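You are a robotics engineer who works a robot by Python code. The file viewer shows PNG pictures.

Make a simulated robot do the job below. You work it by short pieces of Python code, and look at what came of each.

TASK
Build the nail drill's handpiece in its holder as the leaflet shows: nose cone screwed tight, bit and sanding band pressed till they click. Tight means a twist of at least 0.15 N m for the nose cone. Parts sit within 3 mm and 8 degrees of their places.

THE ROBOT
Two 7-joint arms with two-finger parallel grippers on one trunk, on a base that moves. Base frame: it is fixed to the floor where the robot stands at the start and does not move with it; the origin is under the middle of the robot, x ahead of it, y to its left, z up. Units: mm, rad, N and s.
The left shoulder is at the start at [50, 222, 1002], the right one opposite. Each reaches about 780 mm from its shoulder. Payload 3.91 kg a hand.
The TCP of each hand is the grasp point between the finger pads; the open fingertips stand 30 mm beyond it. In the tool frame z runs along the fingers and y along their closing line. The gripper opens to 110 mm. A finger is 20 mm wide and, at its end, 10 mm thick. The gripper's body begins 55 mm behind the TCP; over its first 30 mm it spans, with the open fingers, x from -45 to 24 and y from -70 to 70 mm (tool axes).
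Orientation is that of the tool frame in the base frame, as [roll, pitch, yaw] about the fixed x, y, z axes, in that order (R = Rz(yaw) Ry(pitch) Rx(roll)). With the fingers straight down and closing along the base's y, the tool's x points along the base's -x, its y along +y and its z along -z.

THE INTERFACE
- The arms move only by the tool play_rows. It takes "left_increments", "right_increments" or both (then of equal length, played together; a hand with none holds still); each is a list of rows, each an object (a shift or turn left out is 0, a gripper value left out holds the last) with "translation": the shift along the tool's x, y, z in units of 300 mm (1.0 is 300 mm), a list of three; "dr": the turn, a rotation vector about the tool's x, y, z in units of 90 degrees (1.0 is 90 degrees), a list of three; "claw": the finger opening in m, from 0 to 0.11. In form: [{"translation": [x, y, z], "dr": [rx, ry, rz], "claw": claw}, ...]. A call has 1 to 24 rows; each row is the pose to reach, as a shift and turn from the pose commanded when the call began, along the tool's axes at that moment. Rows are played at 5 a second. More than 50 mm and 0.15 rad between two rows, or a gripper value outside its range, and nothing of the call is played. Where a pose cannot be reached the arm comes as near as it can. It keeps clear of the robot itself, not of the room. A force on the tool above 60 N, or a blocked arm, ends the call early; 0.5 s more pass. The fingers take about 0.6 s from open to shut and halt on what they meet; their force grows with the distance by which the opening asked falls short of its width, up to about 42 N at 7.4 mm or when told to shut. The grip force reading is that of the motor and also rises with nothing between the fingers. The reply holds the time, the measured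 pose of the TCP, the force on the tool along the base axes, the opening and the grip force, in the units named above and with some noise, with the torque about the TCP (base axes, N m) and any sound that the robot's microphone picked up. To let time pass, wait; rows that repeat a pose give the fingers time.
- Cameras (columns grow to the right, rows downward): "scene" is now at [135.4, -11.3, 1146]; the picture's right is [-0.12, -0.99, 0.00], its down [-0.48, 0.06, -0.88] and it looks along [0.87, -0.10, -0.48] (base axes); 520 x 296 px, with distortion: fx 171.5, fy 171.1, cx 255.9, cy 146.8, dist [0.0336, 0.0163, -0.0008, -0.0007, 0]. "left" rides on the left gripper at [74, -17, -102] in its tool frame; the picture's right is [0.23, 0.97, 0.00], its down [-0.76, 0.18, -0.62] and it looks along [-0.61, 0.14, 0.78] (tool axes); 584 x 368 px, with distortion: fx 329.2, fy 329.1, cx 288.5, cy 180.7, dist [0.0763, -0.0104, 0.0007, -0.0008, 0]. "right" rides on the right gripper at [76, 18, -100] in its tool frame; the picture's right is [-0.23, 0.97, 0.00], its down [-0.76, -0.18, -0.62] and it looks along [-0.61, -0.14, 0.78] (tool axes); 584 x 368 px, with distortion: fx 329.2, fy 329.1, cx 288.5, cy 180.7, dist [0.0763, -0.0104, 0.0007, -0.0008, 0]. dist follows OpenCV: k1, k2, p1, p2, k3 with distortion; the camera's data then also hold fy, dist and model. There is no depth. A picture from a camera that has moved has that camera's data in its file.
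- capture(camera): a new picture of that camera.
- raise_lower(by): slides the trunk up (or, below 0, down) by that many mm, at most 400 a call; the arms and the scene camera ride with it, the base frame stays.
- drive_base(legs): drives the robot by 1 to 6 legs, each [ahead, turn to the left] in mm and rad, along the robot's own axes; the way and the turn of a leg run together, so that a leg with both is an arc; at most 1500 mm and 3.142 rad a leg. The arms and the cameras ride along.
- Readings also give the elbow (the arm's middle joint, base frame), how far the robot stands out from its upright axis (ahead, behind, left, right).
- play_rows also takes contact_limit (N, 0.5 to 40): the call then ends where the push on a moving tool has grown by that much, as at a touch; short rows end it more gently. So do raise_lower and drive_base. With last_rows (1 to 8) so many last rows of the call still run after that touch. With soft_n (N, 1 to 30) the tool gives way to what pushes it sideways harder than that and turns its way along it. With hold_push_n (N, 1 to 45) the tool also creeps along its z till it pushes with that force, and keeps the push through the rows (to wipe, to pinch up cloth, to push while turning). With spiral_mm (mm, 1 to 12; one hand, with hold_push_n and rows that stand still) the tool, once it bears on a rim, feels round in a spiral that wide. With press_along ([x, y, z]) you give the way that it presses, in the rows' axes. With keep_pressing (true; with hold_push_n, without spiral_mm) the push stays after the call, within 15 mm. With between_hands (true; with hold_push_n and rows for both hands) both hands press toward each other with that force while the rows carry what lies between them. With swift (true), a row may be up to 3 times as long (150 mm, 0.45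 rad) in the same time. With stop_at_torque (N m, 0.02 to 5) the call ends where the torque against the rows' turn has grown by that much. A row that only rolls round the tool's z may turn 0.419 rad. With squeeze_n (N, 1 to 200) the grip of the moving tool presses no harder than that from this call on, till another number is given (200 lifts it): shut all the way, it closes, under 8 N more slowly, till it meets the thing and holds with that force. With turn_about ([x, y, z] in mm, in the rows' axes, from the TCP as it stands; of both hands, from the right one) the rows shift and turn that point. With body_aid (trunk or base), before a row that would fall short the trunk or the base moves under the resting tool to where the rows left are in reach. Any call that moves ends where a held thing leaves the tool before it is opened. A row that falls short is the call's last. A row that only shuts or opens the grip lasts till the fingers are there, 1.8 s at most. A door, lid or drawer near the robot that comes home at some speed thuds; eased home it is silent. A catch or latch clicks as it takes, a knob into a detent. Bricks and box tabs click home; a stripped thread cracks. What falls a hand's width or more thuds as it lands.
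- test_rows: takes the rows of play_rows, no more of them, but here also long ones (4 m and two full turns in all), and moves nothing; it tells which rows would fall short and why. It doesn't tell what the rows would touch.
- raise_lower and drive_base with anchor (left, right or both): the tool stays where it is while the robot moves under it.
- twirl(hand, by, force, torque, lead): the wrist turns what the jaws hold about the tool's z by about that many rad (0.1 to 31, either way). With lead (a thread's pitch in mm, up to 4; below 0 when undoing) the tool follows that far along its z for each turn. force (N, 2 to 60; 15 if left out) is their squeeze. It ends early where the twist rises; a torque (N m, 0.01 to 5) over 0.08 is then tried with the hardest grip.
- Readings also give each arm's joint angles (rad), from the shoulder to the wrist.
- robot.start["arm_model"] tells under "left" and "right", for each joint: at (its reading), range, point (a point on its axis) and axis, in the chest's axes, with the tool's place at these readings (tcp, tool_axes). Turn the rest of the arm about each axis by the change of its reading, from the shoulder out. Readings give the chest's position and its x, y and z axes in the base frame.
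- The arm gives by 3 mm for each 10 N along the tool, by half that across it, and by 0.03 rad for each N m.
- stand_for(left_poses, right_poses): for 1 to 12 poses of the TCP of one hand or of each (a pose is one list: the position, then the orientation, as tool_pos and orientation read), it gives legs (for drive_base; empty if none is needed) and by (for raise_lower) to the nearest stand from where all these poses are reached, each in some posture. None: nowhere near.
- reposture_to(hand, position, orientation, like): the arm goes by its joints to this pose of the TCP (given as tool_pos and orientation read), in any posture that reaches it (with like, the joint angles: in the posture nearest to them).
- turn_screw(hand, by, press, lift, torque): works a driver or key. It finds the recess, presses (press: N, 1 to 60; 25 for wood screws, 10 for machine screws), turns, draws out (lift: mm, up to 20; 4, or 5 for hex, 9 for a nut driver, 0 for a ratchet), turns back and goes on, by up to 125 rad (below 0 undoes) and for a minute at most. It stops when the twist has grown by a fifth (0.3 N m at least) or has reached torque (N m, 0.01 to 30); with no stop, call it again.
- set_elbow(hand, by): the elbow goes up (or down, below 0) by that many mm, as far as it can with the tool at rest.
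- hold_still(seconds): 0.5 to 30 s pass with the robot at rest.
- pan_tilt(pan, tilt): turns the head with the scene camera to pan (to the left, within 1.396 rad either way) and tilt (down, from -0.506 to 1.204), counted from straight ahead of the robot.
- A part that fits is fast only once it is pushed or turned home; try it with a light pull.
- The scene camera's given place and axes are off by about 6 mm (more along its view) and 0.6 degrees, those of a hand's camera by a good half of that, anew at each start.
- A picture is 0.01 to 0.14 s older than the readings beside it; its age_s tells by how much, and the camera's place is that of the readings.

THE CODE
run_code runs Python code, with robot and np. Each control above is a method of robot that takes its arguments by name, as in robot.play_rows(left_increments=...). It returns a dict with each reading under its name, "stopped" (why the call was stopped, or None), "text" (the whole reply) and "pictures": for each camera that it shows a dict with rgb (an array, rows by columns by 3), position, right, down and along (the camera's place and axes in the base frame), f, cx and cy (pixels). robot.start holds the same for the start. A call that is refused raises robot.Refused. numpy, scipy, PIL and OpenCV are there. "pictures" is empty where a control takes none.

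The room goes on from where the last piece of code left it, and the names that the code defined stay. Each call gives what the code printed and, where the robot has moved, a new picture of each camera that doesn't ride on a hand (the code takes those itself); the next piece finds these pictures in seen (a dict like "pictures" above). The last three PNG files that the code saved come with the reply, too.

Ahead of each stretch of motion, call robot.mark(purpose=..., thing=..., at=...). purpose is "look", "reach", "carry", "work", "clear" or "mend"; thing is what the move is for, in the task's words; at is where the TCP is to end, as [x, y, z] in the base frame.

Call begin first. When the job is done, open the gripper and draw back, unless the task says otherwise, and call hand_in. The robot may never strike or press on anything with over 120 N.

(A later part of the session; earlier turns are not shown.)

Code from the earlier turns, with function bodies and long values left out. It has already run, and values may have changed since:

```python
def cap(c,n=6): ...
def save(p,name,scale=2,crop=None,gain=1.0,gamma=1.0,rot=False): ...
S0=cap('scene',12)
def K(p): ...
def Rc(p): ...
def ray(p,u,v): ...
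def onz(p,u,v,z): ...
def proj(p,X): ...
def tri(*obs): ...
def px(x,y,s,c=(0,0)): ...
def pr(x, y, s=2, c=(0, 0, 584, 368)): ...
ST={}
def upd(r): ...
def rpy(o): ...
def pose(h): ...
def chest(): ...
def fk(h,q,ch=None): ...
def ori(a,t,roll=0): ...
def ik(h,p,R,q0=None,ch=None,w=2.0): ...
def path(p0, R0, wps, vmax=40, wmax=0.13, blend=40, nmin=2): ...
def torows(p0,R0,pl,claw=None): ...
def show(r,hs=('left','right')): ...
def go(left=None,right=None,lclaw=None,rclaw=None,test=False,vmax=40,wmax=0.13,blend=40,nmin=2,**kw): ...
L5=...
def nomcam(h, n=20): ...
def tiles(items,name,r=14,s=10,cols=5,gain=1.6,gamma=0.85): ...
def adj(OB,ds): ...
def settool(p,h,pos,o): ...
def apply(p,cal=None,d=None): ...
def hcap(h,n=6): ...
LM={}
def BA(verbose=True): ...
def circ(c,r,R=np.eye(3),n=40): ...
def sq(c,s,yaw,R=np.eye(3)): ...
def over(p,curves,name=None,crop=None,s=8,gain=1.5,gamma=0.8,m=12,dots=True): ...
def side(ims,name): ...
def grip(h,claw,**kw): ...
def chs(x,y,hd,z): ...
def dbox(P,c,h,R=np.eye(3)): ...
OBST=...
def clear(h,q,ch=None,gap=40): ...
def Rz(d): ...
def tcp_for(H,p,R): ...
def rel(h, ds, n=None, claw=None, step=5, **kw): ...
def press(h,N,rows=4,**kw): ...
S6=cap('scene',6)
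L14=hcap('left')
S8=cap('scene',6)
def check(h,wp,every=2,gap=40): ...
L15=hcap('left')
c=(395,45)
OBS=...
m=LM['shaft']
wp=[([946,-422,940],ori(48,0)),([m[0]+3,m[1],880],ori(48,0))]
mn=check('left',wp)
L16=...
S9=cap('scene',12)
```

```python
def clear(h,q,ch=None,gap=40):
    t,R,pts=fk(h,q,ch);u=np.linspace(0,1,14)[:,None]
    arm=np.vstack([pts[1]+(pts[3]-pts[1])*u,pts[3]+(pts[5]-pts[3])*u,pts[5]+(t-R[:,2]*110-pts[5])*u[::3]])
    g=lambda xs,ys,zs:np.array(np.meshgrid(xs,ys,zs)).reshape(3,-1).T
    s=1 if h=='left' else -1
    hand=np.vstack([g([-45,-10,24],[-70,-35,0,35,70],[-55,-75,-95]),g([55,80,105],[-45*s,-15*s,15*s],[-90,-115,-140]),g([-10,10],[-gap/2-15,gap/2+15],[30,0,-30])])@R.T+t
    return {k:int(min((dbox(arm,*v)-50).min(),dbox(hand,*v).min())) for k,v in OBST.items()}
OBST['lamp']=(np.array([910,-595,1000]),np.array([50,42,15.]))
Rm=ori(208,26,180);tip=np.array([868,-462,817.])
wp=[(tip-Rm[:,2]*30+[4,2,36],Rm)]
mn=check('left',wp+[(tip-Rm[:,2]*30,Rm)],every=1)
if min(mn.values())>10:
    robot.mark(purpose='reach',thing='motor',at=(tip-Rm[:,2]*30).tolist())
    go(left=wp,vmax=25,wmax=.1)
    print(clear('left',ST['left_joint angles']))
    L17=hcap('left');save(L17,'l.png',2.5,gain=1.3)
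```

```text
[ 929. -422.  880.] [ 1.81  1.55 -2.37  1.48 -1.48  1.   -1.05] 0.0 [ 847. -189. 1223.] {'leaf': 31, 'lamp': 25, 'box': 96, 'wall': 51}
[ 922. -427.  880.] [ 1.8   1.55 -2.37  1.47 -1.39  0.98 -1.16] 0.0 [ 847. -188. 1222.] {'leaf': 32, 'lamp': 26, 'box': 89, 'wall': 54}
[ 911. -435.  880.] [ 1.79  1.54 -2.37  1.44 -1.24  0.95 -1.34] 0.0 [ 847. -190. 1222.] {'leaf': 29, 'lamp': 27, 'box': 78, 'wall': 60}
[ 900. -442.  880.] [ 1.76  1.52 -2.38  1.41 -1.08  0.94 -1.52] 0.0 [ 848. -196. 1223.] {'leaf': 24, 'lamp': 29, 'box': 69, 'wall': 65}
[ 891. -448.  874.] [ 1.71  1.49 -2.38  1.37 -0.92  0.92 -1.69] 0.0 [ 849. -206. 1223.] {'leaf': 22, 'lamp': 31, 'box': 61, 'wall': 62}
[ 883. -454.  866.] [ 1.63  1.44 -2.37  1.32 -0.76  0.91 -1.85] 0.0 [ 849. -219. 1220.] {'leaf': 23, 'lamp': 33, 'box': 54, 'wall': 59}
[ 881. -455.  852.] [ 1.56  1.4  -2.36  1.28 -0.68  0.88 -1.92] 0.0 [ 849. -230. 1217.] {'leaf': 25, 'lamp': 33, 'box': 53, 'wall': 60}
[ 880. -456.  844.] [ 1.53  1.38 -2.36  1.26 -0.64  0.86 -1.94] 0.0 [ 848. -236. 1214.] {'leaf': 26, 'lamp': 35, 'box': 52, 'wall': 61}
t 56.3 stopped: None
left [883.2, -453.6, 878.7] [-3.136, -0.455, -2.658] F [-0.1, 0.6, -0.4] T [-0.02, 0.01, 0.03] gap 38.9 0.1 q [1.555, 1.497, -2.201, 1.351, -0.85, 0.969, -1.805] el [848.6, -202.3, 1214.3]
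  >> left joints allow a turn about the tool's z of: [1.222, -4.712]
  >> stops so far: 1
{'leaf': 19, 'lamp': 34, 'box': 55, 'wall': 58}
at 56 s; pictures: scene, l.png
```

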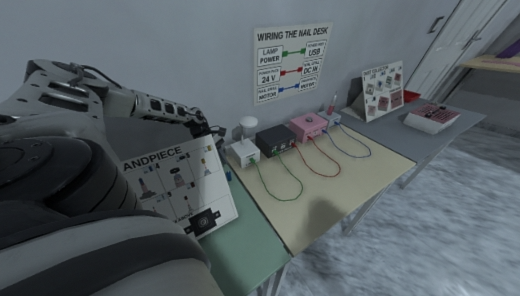

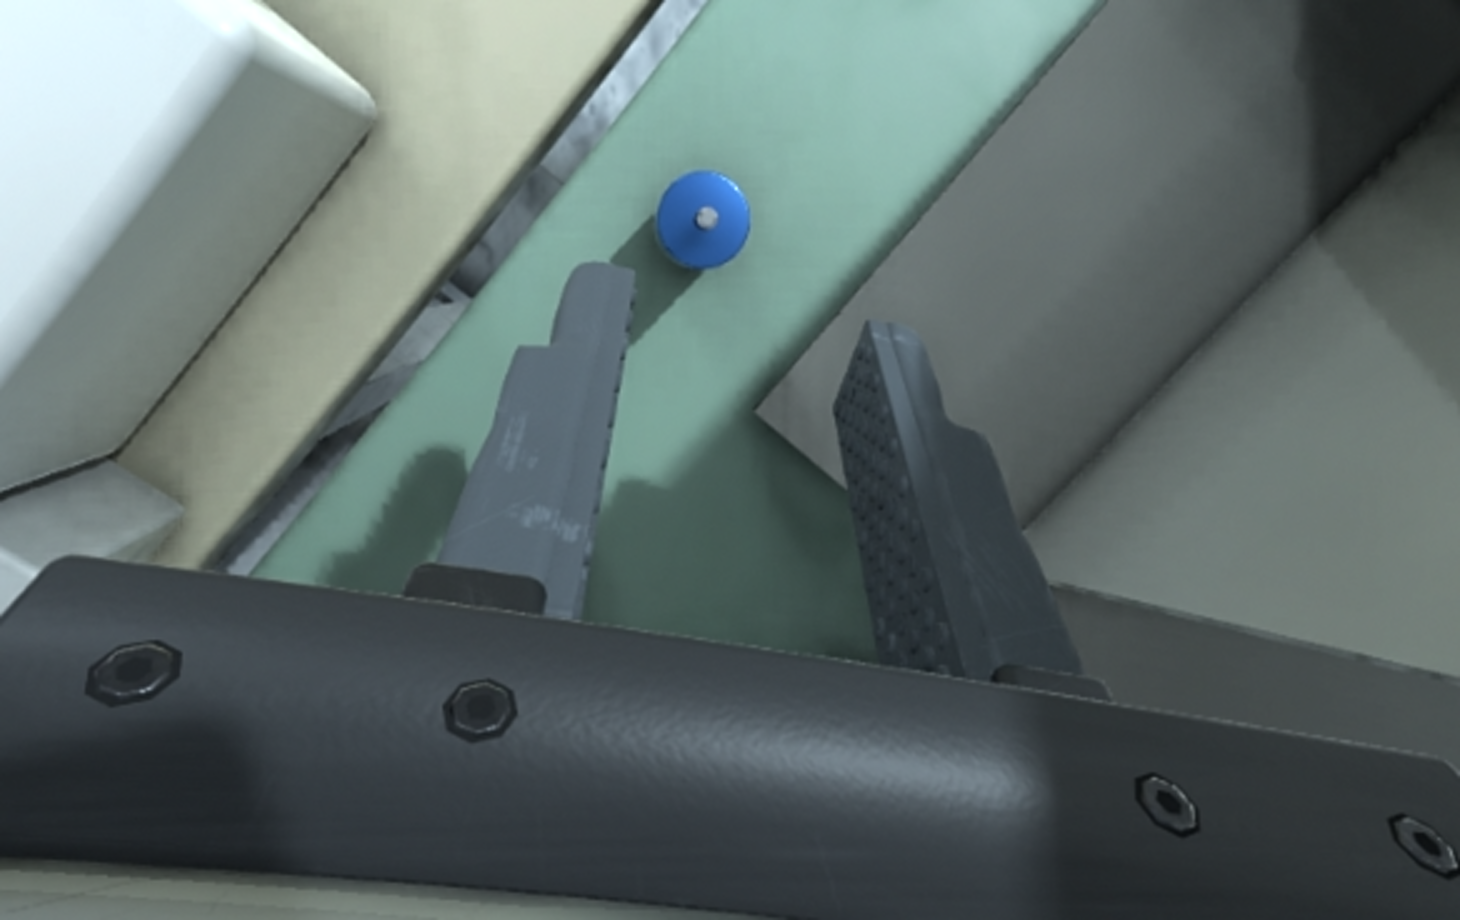

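```python
m2=onz(L17,*px(707,217,2.5),834.3);print(m2,onz(L17,*px(703.5,219,2.5),824.5))
mk=lambda m:[circ(m,2),circ([m[0],m[1],824.5],9.5),circ([m[0],m[1],780],9.5)]
side([over(L5,mk(m),s=10),over(L15,mk(m),s=10),over(L17,mk(m2),s=10)],'t.png')
Rm=ori(208,28,180)
pg=np.array([m2[0],m2[1],824.5-11])-Rm@np.array([-2.5,0,30])
wp=[(pg+[0,0,22],Rm),(pg,Rm)]
check('left',wp,every=1)
```

```text
[ 857.346 -477.583  834.3  ] [ 857.276 -477.615  824.5  ]
crop (421, 47, 472, 105) s 10
crop (291, 0, 339, 53) s 10
crop (249, 55, 311, 118) s 10
offsets [   0  510  990 1610]
[ 880. -457.  876.] [ 1.54  1.48 -2.21  1.34 -0.83  0.96 -1.81] 0.0 [ 849. -209. 1216.] {'leaf': 20, 'lamp': 31, 'box': 51, 'wall': 60}
[ 874. -464.  869.] [ 1.52  1.45 -2.21  1.33 -0.78  0.93 -1.83] 0.0 [ 850. -218. 1214.] {'leaf': 25, 'lamp': 27, 'box': 45, 'wall': 64}
[ 869. -470.  857.] [ 1.47  1.4  -2.21  1.3  -0.72  0.9  -1.87] 0.0 [ 849. -231. 1211.] {'leaf': 27, 'lamp': 24, 'box': 40, 'wall': 67}
[ 868. -472.  847.] [ 1.43  1.37 -2.21  1.27 -0.67  0.88 -1.9 ] 0.0 [ 849. -238. 1207.] {'leaf': 22, 'lamp': 23, 'box': 39, 'wall': 68}
[ 868. -472.  841.] [ 1.41  1.36 -2.21  1.26 -0.65  0.87 -1.92] 0.0 [ 848. -242. 1205.] {'leaf': 20, 'lamp': 23, 'box': 39, 'wall': 68}
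at 56 s; pictures: t.png
```

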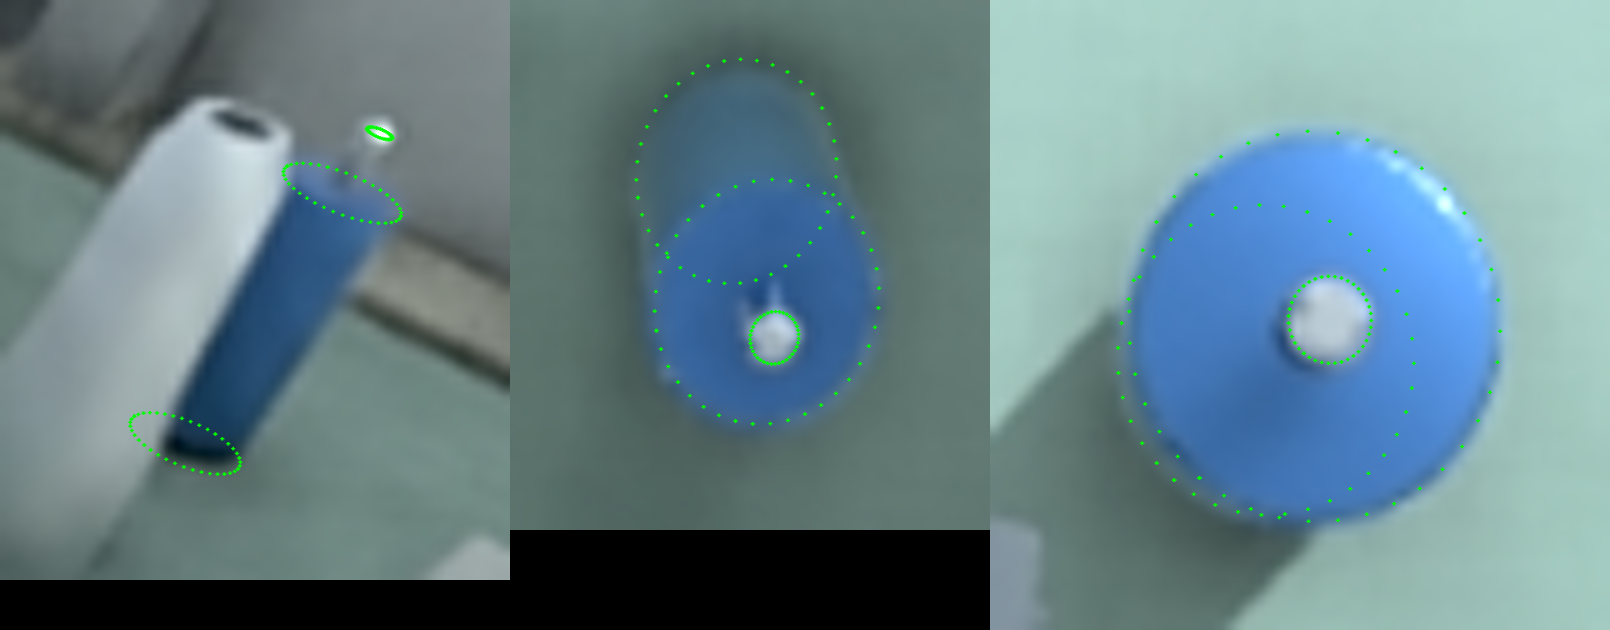

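```python
robot.mark(purpose='reach',thing='motor',at=pg.tolist())
go(left=wp,vmax=15,blend=8)
L18=hcap('left');over(L18,mk(m2),'l.png',crop=(200,60,420,220),s=6)
pt,Rt=L18['T'];print(Rt.T@(np.array([m2[0],m2[1],813.5])-pt),clear('left',ST['left_joint angles']))
```

```text
t 57.9 stopped: None
left [867.6, -471.8, 840.8] [3.14, -0.491, -2.654] F [-1.1, 0.8, 0.1] T [0.02, -0.02, -0.04] gap 38.9 0.1 q [1.4, 1.356, -2.201, 1.248, -0.646, 0.878, -1.925] el [848.1, -240.0, 1203.3]
  >> left joints allow a turn about the tool's z of: [1.047, -4.887]
  >> stops so far: 1
crop (200, 60, 420, 220) s 6
[-2.628  0.097 30.342] {'leaf': 21, 'lamp': 22, 'box': 38, 'wall': 67}
at 58 s; pictures: scene, l.png
```

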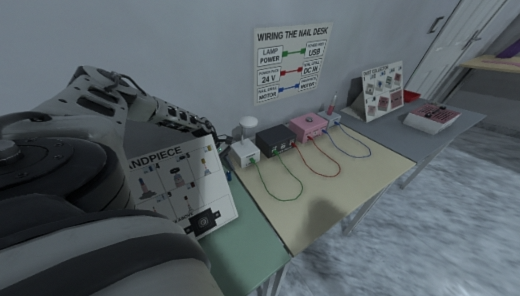

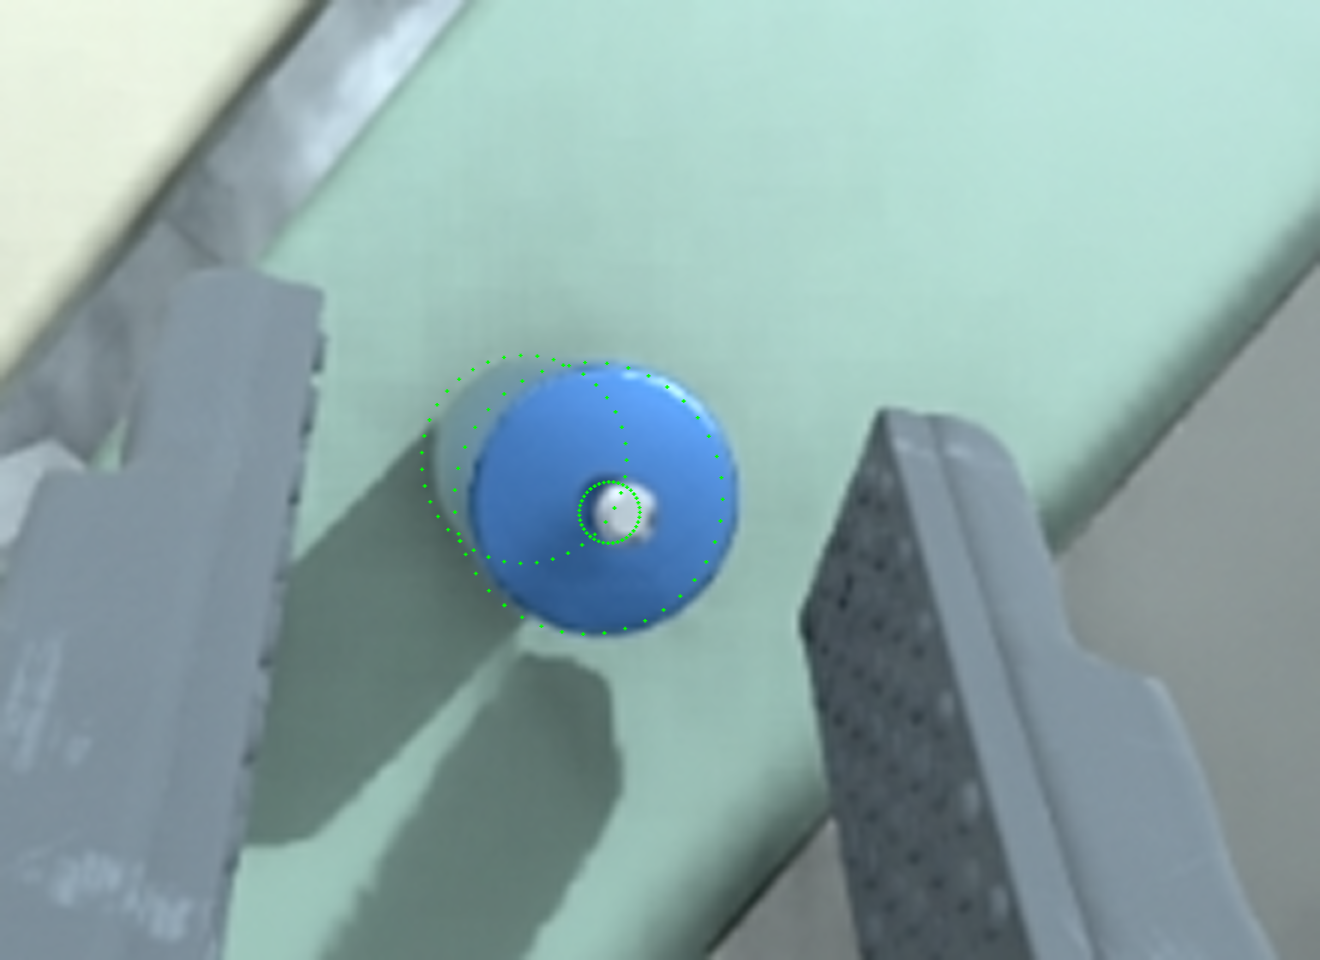

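```python
grip('left',0,squeeze_n=25)
L19=hcap('left');over(L19,mk(m2),'l.png',crop=(240,90,360,190),s=10)
```

```text
t 59.0 stopped: None
left [867.6, -471.9, 841.0] [3.141, -0.491, -2.655] F [-0.1, -0.1, 0.6] T [0.0, 0.01, -0.03] gap 17.8 23.6 q [1.4, 1.356, -2.201, 1.248, -0.646, 0.878, -1.925] el [848.1, -240.0, 1203.3]
  >> left_mean force: [-0.06, -0.09, 0.05]
  >> right_mean force: [-0.12, 0.44, 0.1]
  >> left joints allow a turn about the tool's z of: [1.047, -4.887]
  >> stops so far: 1
crop (240, 90, 360, 190) s 10
at 59 s; pictures: scene, l.png
```

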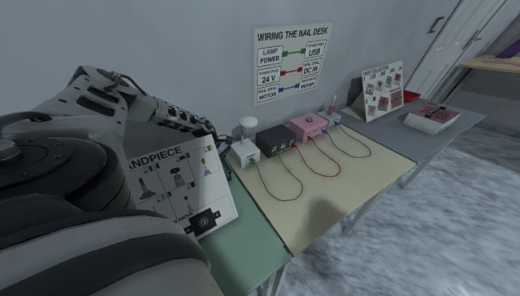

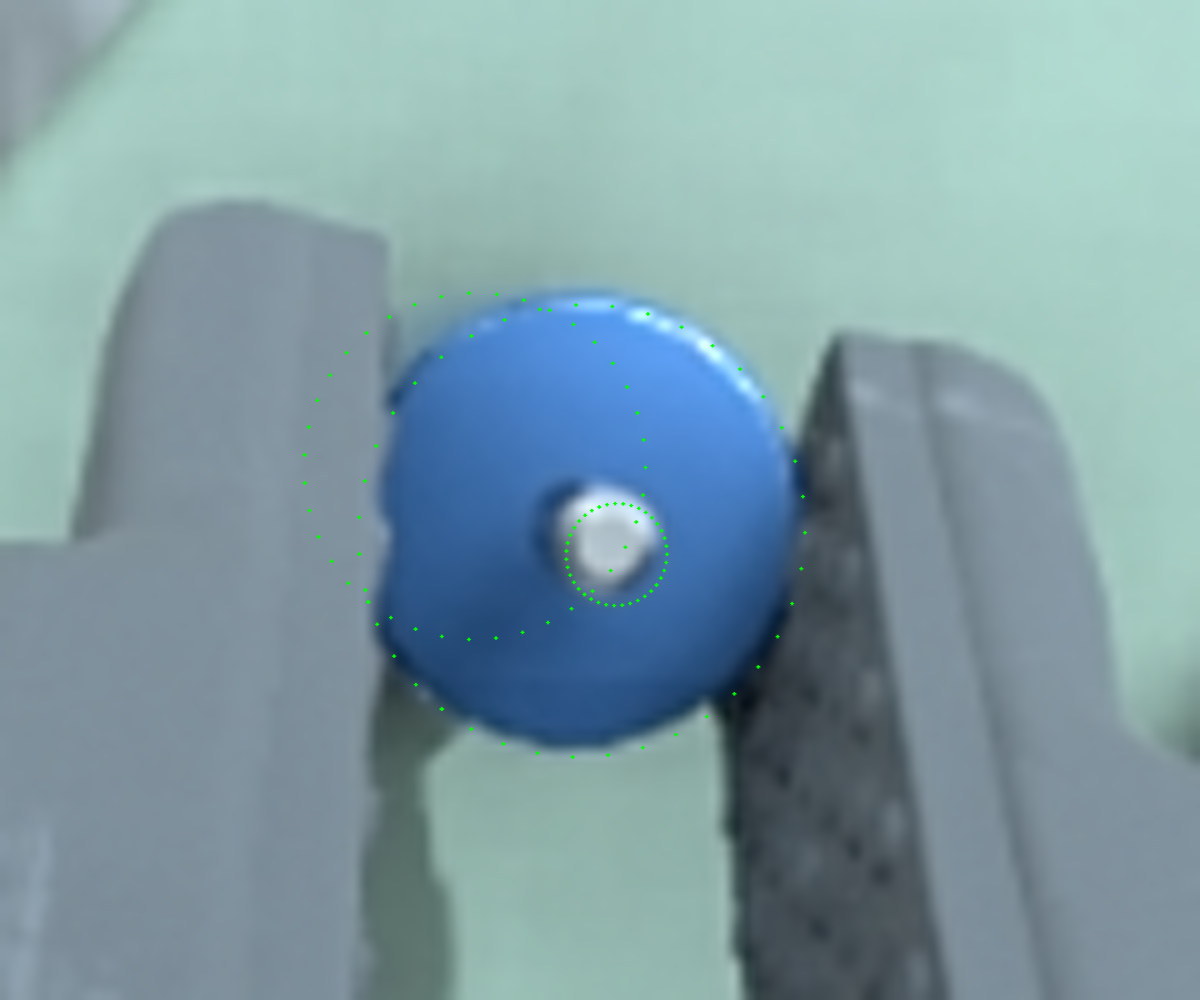

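```python
pt,Rt=L19['T'];c=onz(L19,*px(572,518,10,(240,90)),824.5)
MOT=(Rt.T@(np.array([c[0],c[1],780])-pt),Rt.T@Rz(208));print(MOT, Rt.T@(c-pt))
p0,R0_=pose('left')
wp=[(p0+[6,3,22],R0_),([925,-435,915],ori(232,28,180)),([948,-405,1030],ori(255,28,180)),([935,-385,1135],ori(262,28,180)),([815,-320,1135],ori(270,28,180))]
mn=check('left',wp,every=1,gap=20);t=go(left=wp,test=True)
```

```text
(array([-18.032,  -0.454,  60.314]), array([[ 0.882, -0.002,  0.471],
       [-0.003, -1.   ,  0.001],
       [ 0.471, -0.002, -0.882]])) [ 2.938 -0.402 21.065]
[ 870. -471.  849.] [ 1.43  1.38 -2.2   1.27 -0.68  0.89 -1.9 ] 0.0 [ 849. -237. 1207.] {'leaf': 24, 'lamp': 24, 'box': 50, 'wall': 66}
[ 877. -466.  862.] [ 1.47  1.43 -2.19  1.3  -0.72  0.91 -1.85] 0.0 [ 850. -223. 1211.] {'leaf': 31, 'lamp': 22, 'box': 51, 'wall': 60}
[ 891. -457.  879.] [ 1.51  1.51 -2.17  1.33 -0.78  0.92 -1.74] 0.0 [ 849. -200. 1216.] {'leaf': 31, 'lamp': 29, 'box': 59, 'wall': 51}
[ 906. -448.  896.] [ 1.54  1.59 -2.13  1.37 -0.84  0.93 -1.62] 0.0 [ 846. -177. 1218.] {'leaf': 35, 'lamp': 39, 'box': 72, 'wall': 44}
[ 918. -439.  914.] [ 1.56  1.67 -2.07  1.41 -0.91  0.95 -1.49] 0.0 [ 842. -155. 1220.] {'leaf': 40, 'lamp': 54, 'box': 89, 'wall': 39}
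[ 927. -431.  935.] [ 1.57  1.74 -2.    1.45 -0.99  0.97 -1.36] 0.0 [ 837. -135. 1221.] {'leaf': 33, 'lamp': 73, 'box': 107, 'wall': 32}
[ 933. -424.  957.] [ 1.57  1.8  -1.92  1.5  -1.06  1.01 -1.23] 0.0 [ 831. -118. 1222.] {'leaf': 28, 'lamp': 94, 'box': 127, 'wall': 29}
[ 938. -418.  980.] [ 1.57  1.86 -1.84  1.55 -1.11  1.05 -1.11] 0.0 [ 825. -103. 1224.] {'leaf': 24, 'lamp': 107, 'box': 148, 'wall': 27}
[ 942. -412. 1004.] [ 1.57  1.91 -1.76  1.59 -1.16  1.09 -1.  ] 0.0 [ 819.  -90. 1226.] {'leaf': 35, 'lamp': 110, 'box': 171, 'wall': 27}
[ 944. -406. 1028.] [ 1.57  1.95 -1.68  1.63 -1.2   1.13 -0.91] 0.0 [ 814.  -80. 1227.] {'leaf': 46, 'lamp': 117, 'box': 194, 'wall': 29}
[ 944. -401. 1051.] [ 1.57  1.98 -1.6   1.66 -1.22  1.19 -0.82] 0.0 [ 809.  -72. 1229.] {'leaf': 55, 'lamp': 124, 'box': 217, 'wall': 32}
[ 942. -396. 1075.] [ 1.57  2.   -1.52  1.69 -1.24  1.25 -0.76] 0.0 [ 805.  -66. 1231.] {'leaf': 62, 'lamp': 134, 'box': 240, 'wall': 36}
[ 939. -392. 1099.] [ 1.57  2.02 -1.45  1.72 -1.24  1.31 -0.7 ] 0.0 [ 802.  -61. 1232.] {'leaf': 67, 'lamp': 148, 'box': 263, 'wall': 41}
[ 932. -385. 1118.] [ 1.57  2.05 -1.38  1.76 -1.25  1.35 -0.64] 0.0 [ 798.  -55. 1233.] {'leaf': 71, 'lamp': 162, 'box': 282, 'wall': 51}
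[ 919. -377. 1129.] [ 1.57  2.09 -1.34  1.82 -1.25  1.38 -0.57] 0.0 [ 790.  -44. 1234.] {'leaf': 71, 'lamp': 176, 'box': 297, 'wall': 65}
[ 902. -367. 1135.] [ 1.57  2.15 -1.32  1.91 -1.25  1.38 -0.51] 0.0 [ 779.  -30. 1234.] {'leaf': 66, 'lamp': 188, 'box': 307, 'wall': 85}
[ 880. -355. 1135.] [ 1.58  2.22 -1.32  2.02 -1.25  1.37 -0.45] 0.0 [ 765.  -14. 1232.] {'leaf': 60, 'lamp': 198, 'box': 314, 'wall': 108}
[ 858. -344. 1135.] [ 1.59  2.29 -1.31  2.12 -1.25  1.36 -0.4 ] 0.0 [ 749.    1. 1231.] {'leaf': 61, 'lamp': 209, 'box': 321, 'wall': 132}
[ 837. -332. 1135.] [ 1.6   2.37 -1.29  2.22 -1.24  1.36 -0.35] 0.0 [ 731.   15. 1229.] {'leaf': 61, 'lamp': 220, 'box': 328, 'wall': 156}
[ 822. -324. 1135.] [ 1.61  2.42 -1.28  2.28 -1.23  1.36 -0.32] 0.0 [ 719.   24. 1227.] {'leaf': 59, 'lamp': 228, 'box': 334, 'wall': 172}
[ 815. -320. 1135.] [ 1.61  2.44 -1.28  2.31 -1.23  1.36 -0.3 ] 0.0 [ 713.   28. 1226.] {'leaf': 60, 'lamp': 232, 'box': 338, 'wall': 179}
16 every row is in reach
at 59 s; pictures: scene
```

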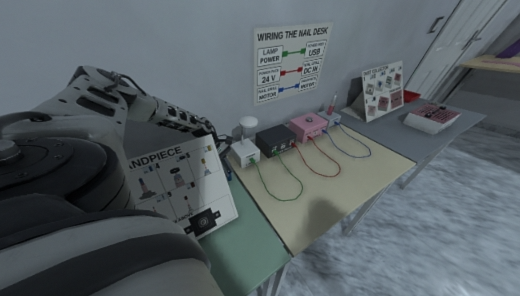

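```python
robot.mark(purpose='carry',thing='motor',at=[634,-201,915])
r=go(left=wp,vmax=32,blend=25)
if not r['stopped']:
    r=upd(robot.drive_base(legs=[[-70,1.05]],anchor='left'));print(r['text'])
    L20=hcap('left');save(L20,'l.png',2.5,gain=1.2)
```

```text
t 63.0 stopped: None
left [815.8, -321.4, 1136.8] [-3.141, -0.485, -1.565] F [0.6, 0.6, -0.3] T [-0.01, 0.04, 0.01] gap 17.8 23.5 q [1.607, 2.431, -1.272, 2.304, -1.234, 1.361, -0.288] el [716.6, 25.8, 1227.7]
  >> left joints allow a turn about the tool's z of: [2.793, -3.491]
  >> stops so far: 1
time: 72.2
left_tool_pos: [815.4, -319.8, 1137.9]
left_orientation: [-3.141, -0.483, -1.569]
left_ft_force: [0.0, 0.3, 0.0]
left_wrist_torque: [0.01, -0.01, -0.03]
left_finger_gap: 17.8
left_grasp_force: 24.2
left_joint angles: [1.55, 0.363, -1.278, 1.253, -1.51, 1.382, -0.361]
left_elbow: [695.8, 19.9, 1235.3]
right_tool_pos: [420.4, -699.0, 1222.9]
right_orientation: [-3.141, -0.003, 2.815]
right_ft_force: [-0.6, -0.5, 0.4]
right_wrist_torque: [-0.03, -0.02, -0.02]
right_finger_gap: 110.2
right_grasp_force: 0.1
right_joint angles: [1.751, -0.138, 1.122, 1.808, 1.26, 1.974, 1.363]
right_elbow: [539.0, -465.0, 1294.1]
trunk travel left (down, up): [-474.0, 9.0]
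robot x, y, heading: [281.2, -164.6, -0.327]
stands out: [610.0, 293.0, 381.0, 530.0]
chest position: [280.9, -165.0, 1232.0]
chest axes: [[0.947, -0.3212, 0.0], [0.3212, 0.947, 0.0], [0.0, -0.0001, 1.0]]
head pan, tilt: [0.798, 0.702]
stops so far: 1
at 72 s; pictures: scene, l.png
```

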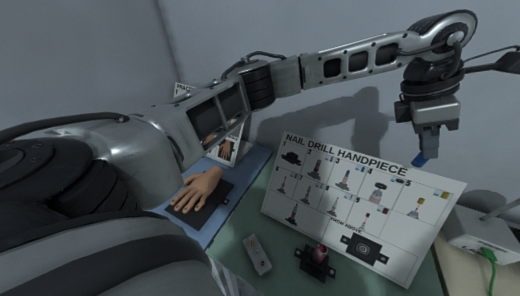

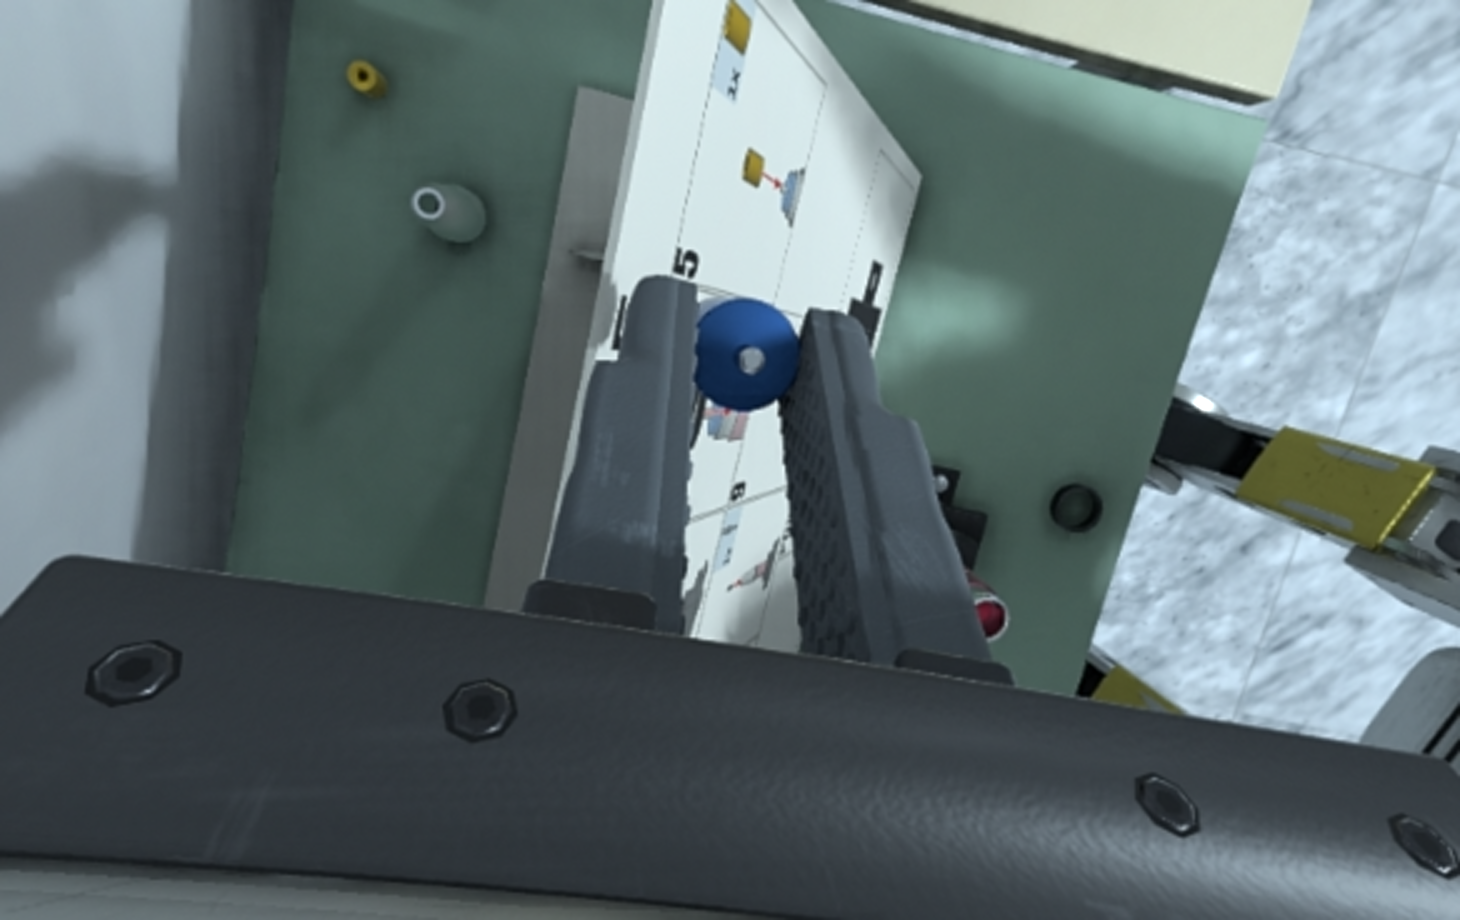

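```python
AX=np.array([634.2,-213.3,882.7])
pi_,Ri=tcp_for(MOT,AX,Rz(270));print(pi_)
wp=[([700,-230,1075],Ri),(pi_+[0,27,14],Ri)]
t=go(left=wp,test=True)
if 'every row' in t['text']:
    go(left=wp,vmax=35)
    L21=hcap('left');over(L21,[circ(AX,12),circ(AX,10)],'l.png',crop=(200,20,400,200),s=6)
```

```text
[ 633.85  -200.78   944.395]
10 every row is in reach
t 74.8 stopped: None
left [635.6, -174.7, 956.1] [3.139, -0.491, -1.574] F [-0.7, 0.6, -1.1] T [0.01, -0.03, -0.01] gap 17.8 23.9 q [1.093, 0.986, -1.473, 2.264, -1.979, 1.014, 0.035] el [626.5, 201.9, 1152.8]
  >> left joints allow a turn about the tool's z of: [3.142, -3.665]
  >> stops so far: 1
crop (200, 20, 400, 200) s 6
at 75 s; pictures: scene, l.png
```

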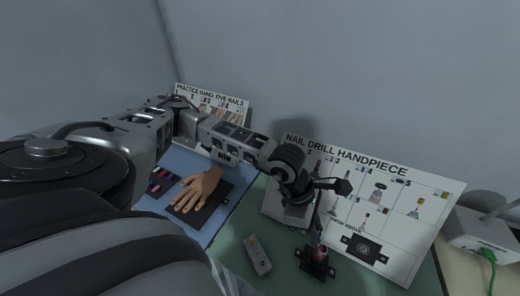

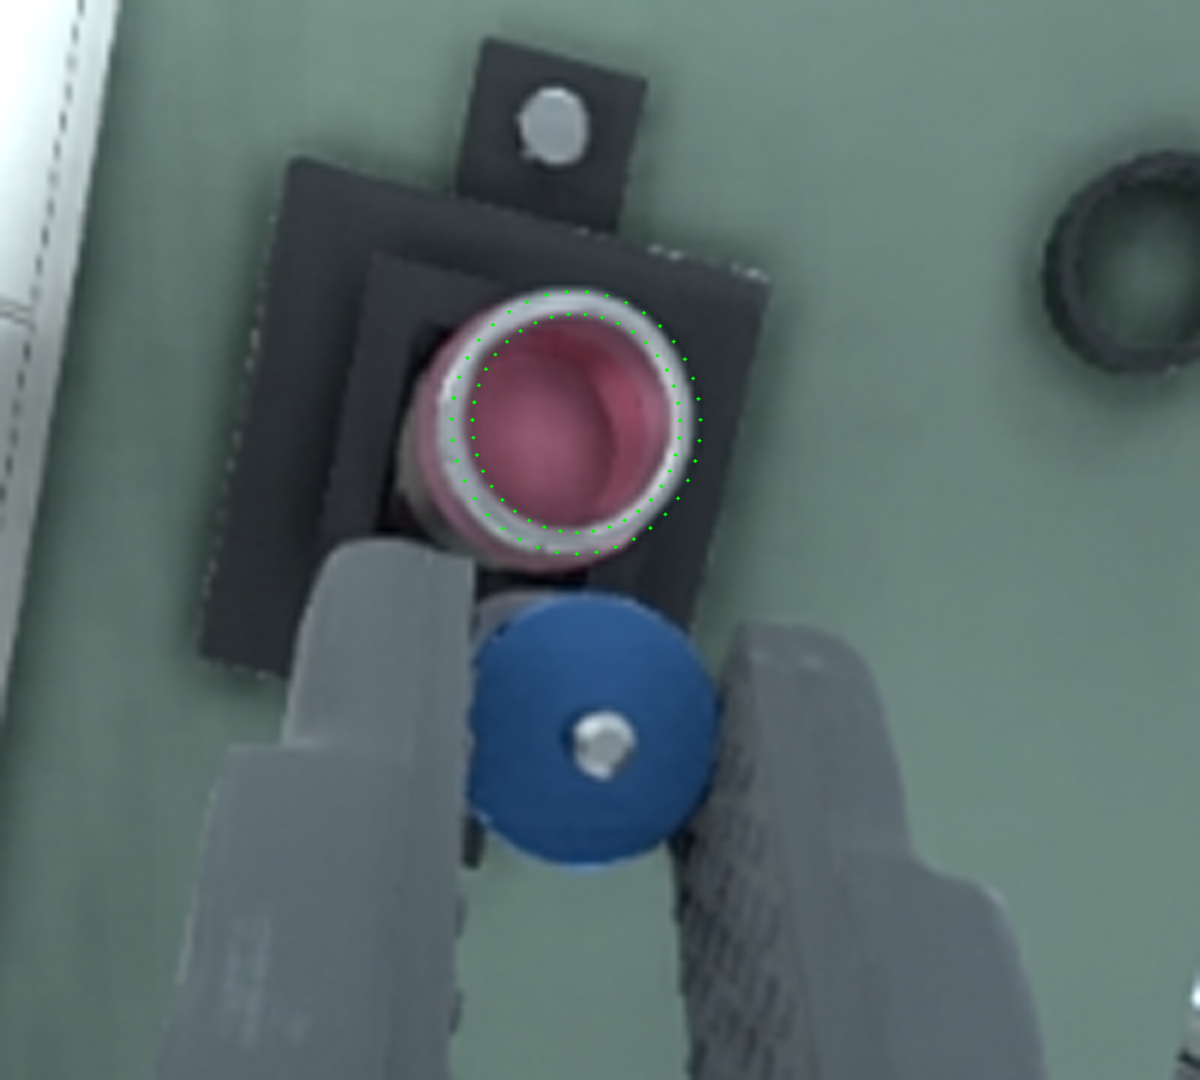

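```python
tg=onz(L21,*px(566,420,6,(200,20)),882.7);pt,Rt=L21['T'];b=pt+Rt@MOT[0];print(tg,b)
sc=onz(L21,*px(554,126,6,(200,20)),784)
d=tg-b+[0,0,3]
rel('left',[d*[.3,.3,.1],d*[.8,.8,.4],d*[1,1,.75],d],n=1)
L22=hcap('left');pt,Rt=L22['T'];b=pt+Rt@MOT[0];print(b)
over(L22,[circ(tg,12),circ(sc,5),circ(b,9.6)],'l.png',crop=(230,40,370,190),s=8)
```

```text
[ 635.252 -213.481  882.7  ] [ 635.919 -187.787  894.59 ]
t 75.9 stopped: None
left [637.1, -199.8, 948.2] [3.137, -0.492, -1.573] F [-0.9, -0.3, -0.7] T [-0.02, 0.02, 0.02] gap 17.8 23.5 q [1.082, 0.883, -1.478, 2.204, -2.025, 1.033, 0.082] el [642.5, 180.2, 1137.4]
  >> left joints allow a turn about the tool's z of: [3.665, -3.665]
  >> stops so far: 1
[ 636.839 -212.793  886.816]
crop (230, 40, 370, 190) s 8
at 76 s; pictures: scene, l.png
```

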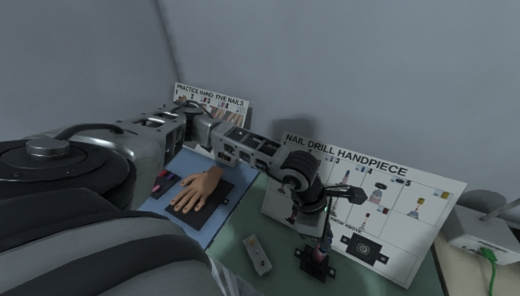

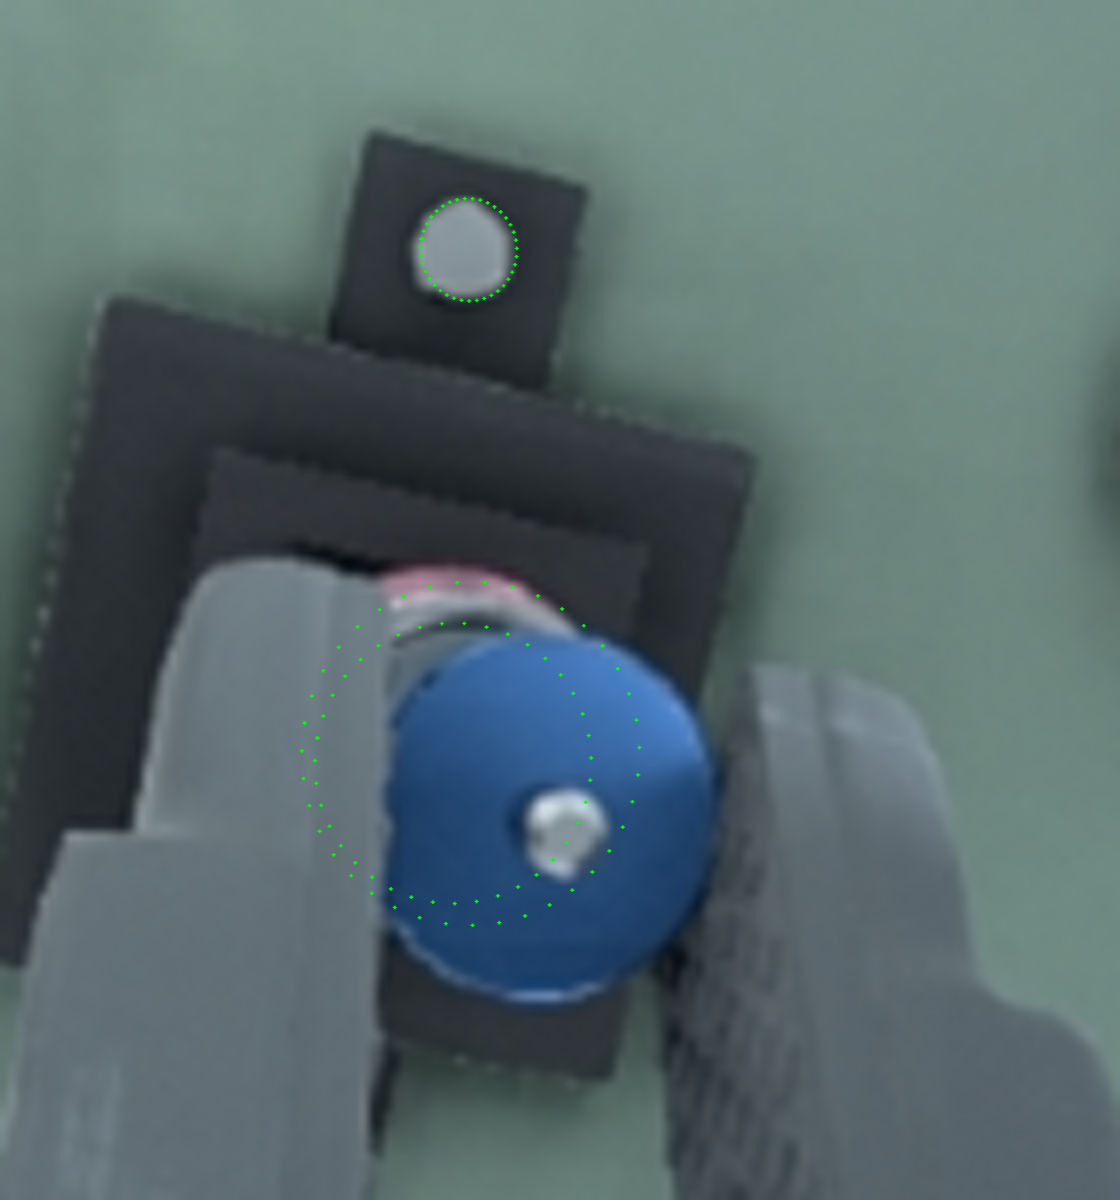

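```python
rel('left',[[-1.1,-.6,-1],[-1.1,-.6,-2.5],[-1.1,-.6,-5],[-1.1,-.6,-32]],contact_limit=4)
L23=hcap('left');pt,Rt=L23['T'];b=pt+Rt@MOT[0];print(b)
over(L23,[circ(tg,12),circ(sc,5),circ(b,9.6)],'l.png',crop=(230,20,370,190),s=6)
```

```text
t 78.2 stopped: None
left [633.3, -199.9, 917.2] [3.14, -0.49, -1.574] F [0.2, -0.3, -0.4] T [0.01, -0.03, 0.01] gap 17.8 23.6 q [1.016, 0.867, -1.51, 2.161, -2.103, 0.979, 0.07] el [632.6, 178.7, 1124.1]
  >> left joints allow a turn about the tool's z of: [3.84, -3.84]
  >> stops so far: 1
[ 633.528 -212.331  855.285]
crop (230, 20, 370, 190) s 6
at 78 s; pictures: scene, l.png
```

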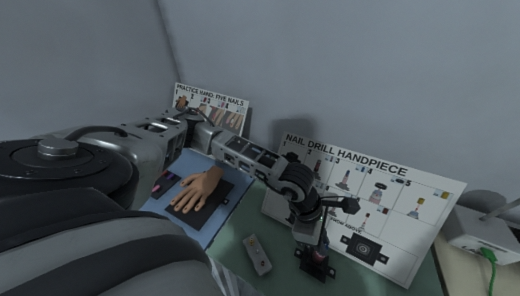

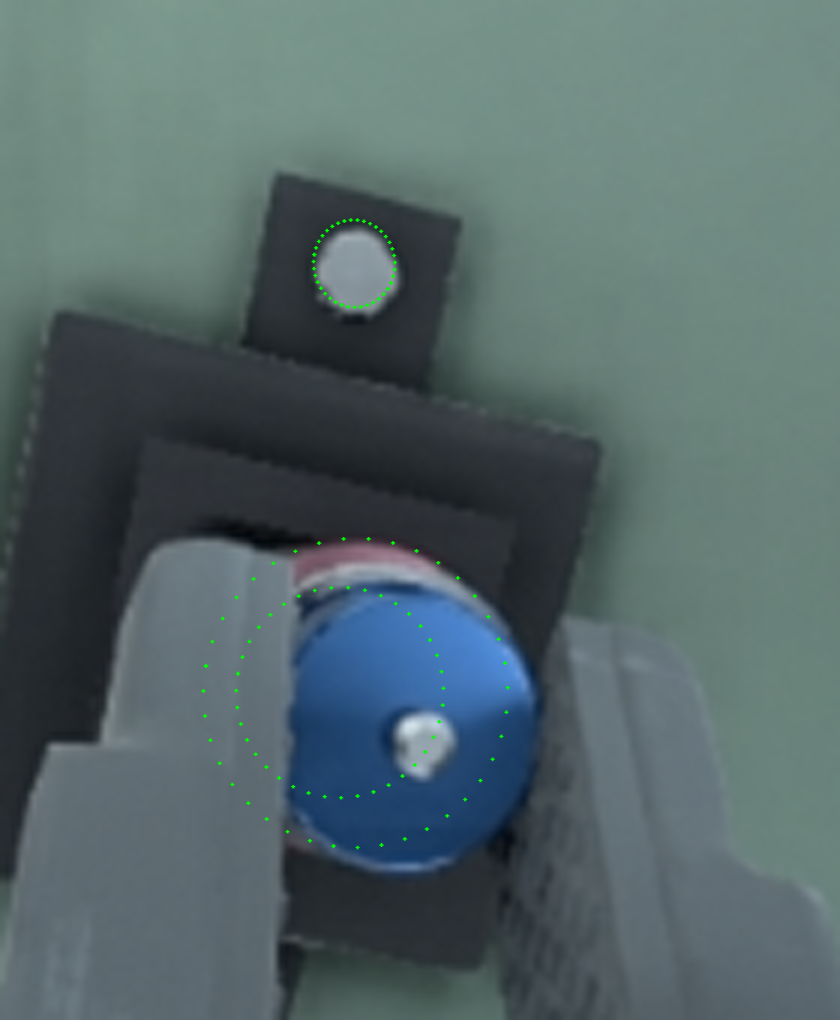

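```python
robot.mark(purpose='clear',thing='motor',at=[633,-200,917])
grip('left',46)
L24=hcap('left');save(L24,'l.png',2.5,gain=1.3)
rg=tri((L20,*px(1076,507,2.5)),(L14,*pr(197,464)))
print(rg)
c=rg[0]
side([over(p,[circ([c[0],c[1],780],15),circ([c[0],c[1],787],15)],s=8,gain=2) for p in (L14,L20,L21,L24)],'t.png')
```

```text
t 78.8 stopped: None
left [633.2, -199.9, 917.1] [3.138, -0.49, -1.574] F [-0.1, 0.8, 0.1] T [-0.03, 0.01, 0.02] gap 46.0 0.3 q [1.016, 0.867, -1.51, 2.159, -2.103, 0.979, 0.07] el [632.6, 178.7, 1124.1]
  >> left_mean force: [-0.04, 0.2, -0.25]
  >> right_mean force: [-0.12, 0.22, -0.02]
  >> left joints allow a turn about the tool's z of: [3.84, -3.84]
  >> stops so far: 1
(array([ 544.863, -260.417,  784.753]), [0.06, 0.06])
crop (458, 111, 510, 157) s 8
crop (407, 180, 452, 224) s 8
crop (361, 33, 422, 94) s 8
crop (368, 55, 434, 121) s 8
offsets [   0  416  776 1264 1792]
at 79 s; pictures: scene, l.png, t.png
```

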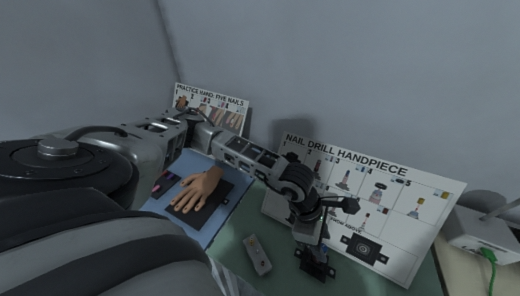

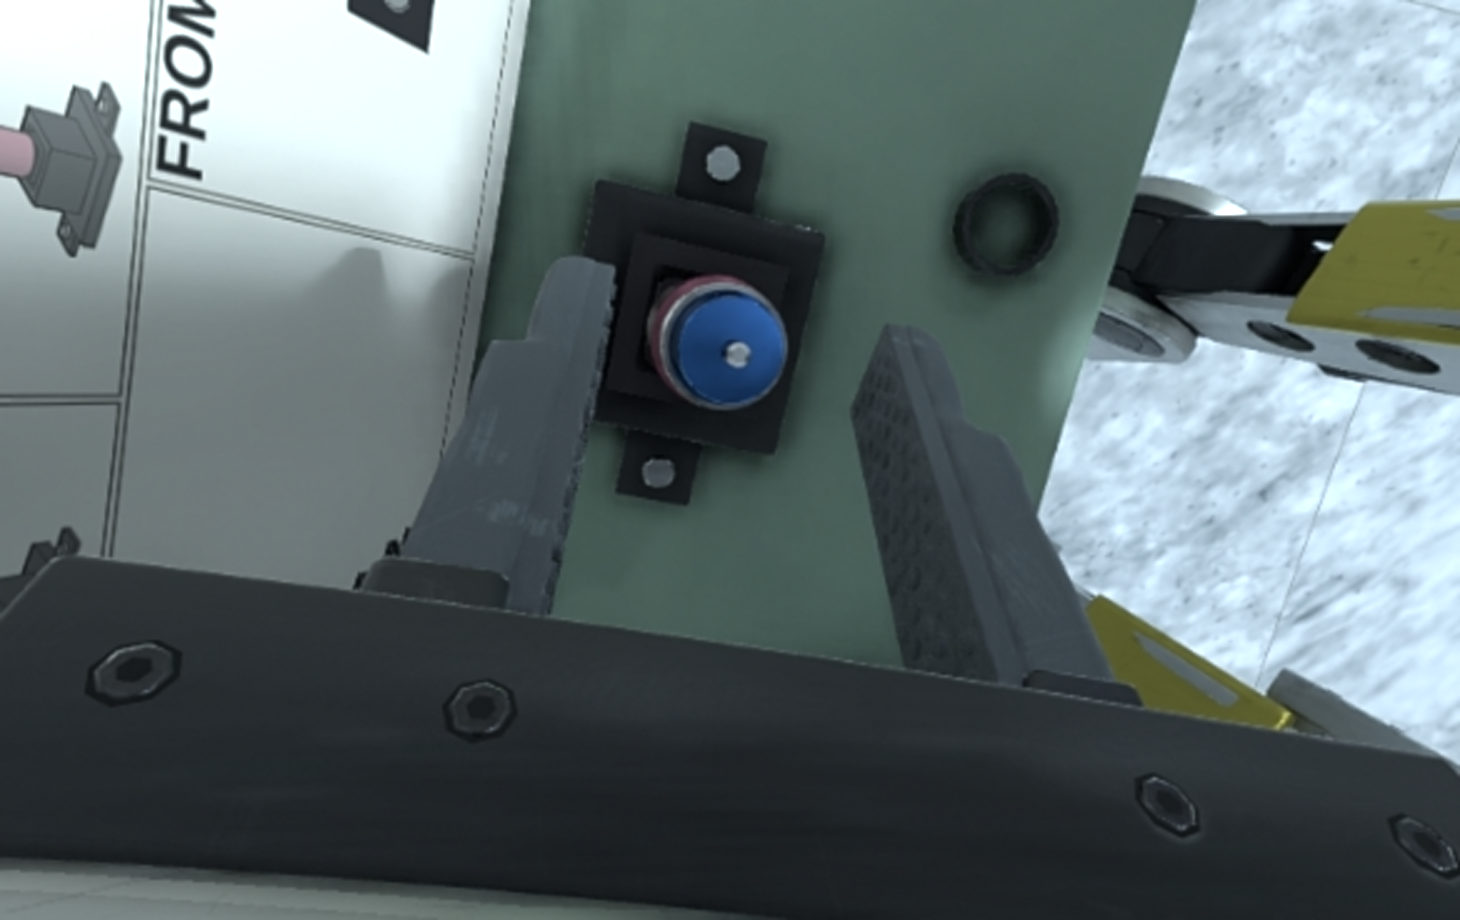

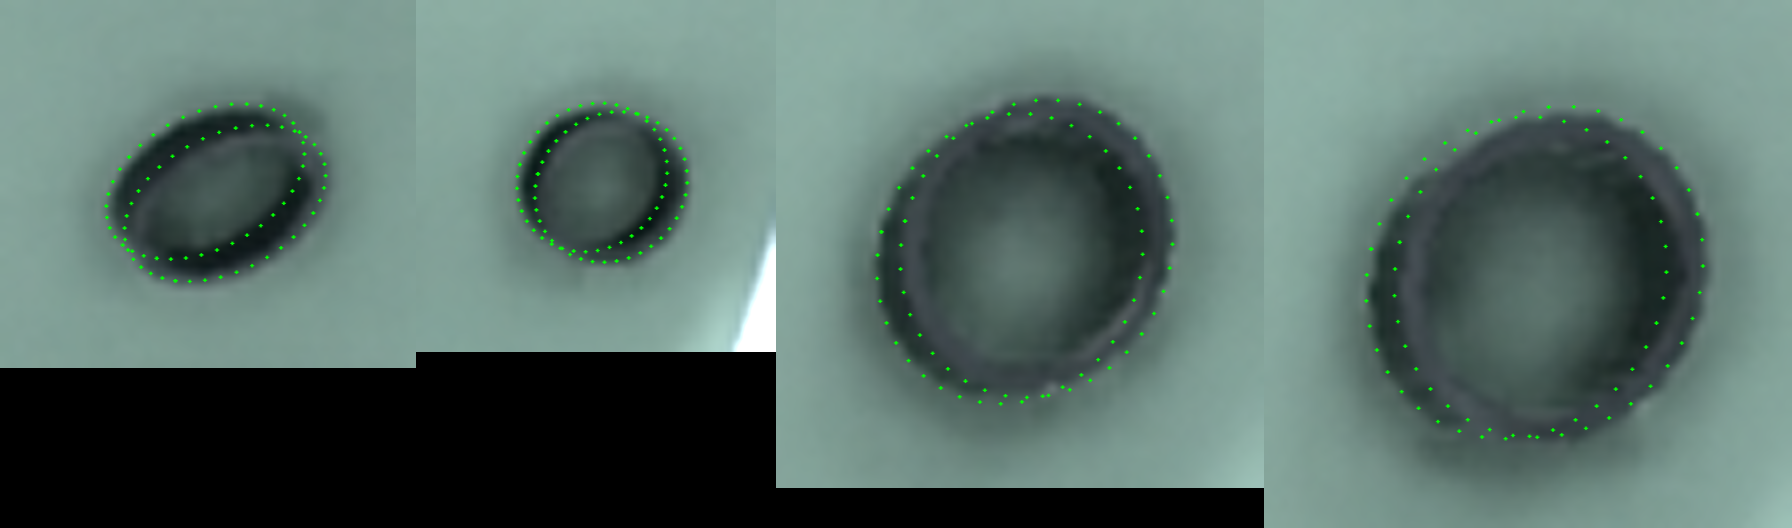

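```python
RG=np.array([544.7,-260.3,780]);Rv=ori(60,0)
robot.mark(purpose='reach',thing='ring',at=(RG+[0,0,31.5]).tolist())
p0,R0_=pose('left')
wp=[(p0+[0,0,45],ori(265,20,180)),([565,-250,945],Rv),(RG+[0,0,110],Rv),(RG+[0,0,48],Rv)]
t=go(left=wp,test=True)
if 'every row' in t['text']:
    go(left=wp,vmax=32,blend=18)
    L25=hcap('left');over(L25,[circ(RG,14.8),circ(RG+[0,0,8],14.8)],'l.png',crop=(170,40,430,220),s=5)
```

```text
11 every row is in reach
t 81.7 stopped: None
left [544.9, -260.6, 828.0] [-3.139, 0.001, -2.093] F [-0.1, 0.0, -0.1] T [0.01, -0.04, -0.01] gap 46.0 0.0 q [1.08, 0.239, -1.838, 1.831, -2.147, 1.358, -0.044] el [659.9, -6.7, 1088.1]
  >> left joints allow a turn about the tool's z of: [3.142, -3.665]
  >> stops so far: 1
crop (170, 40, 430, 220) s 5
at 82 s; pictures: scene, l.png
```

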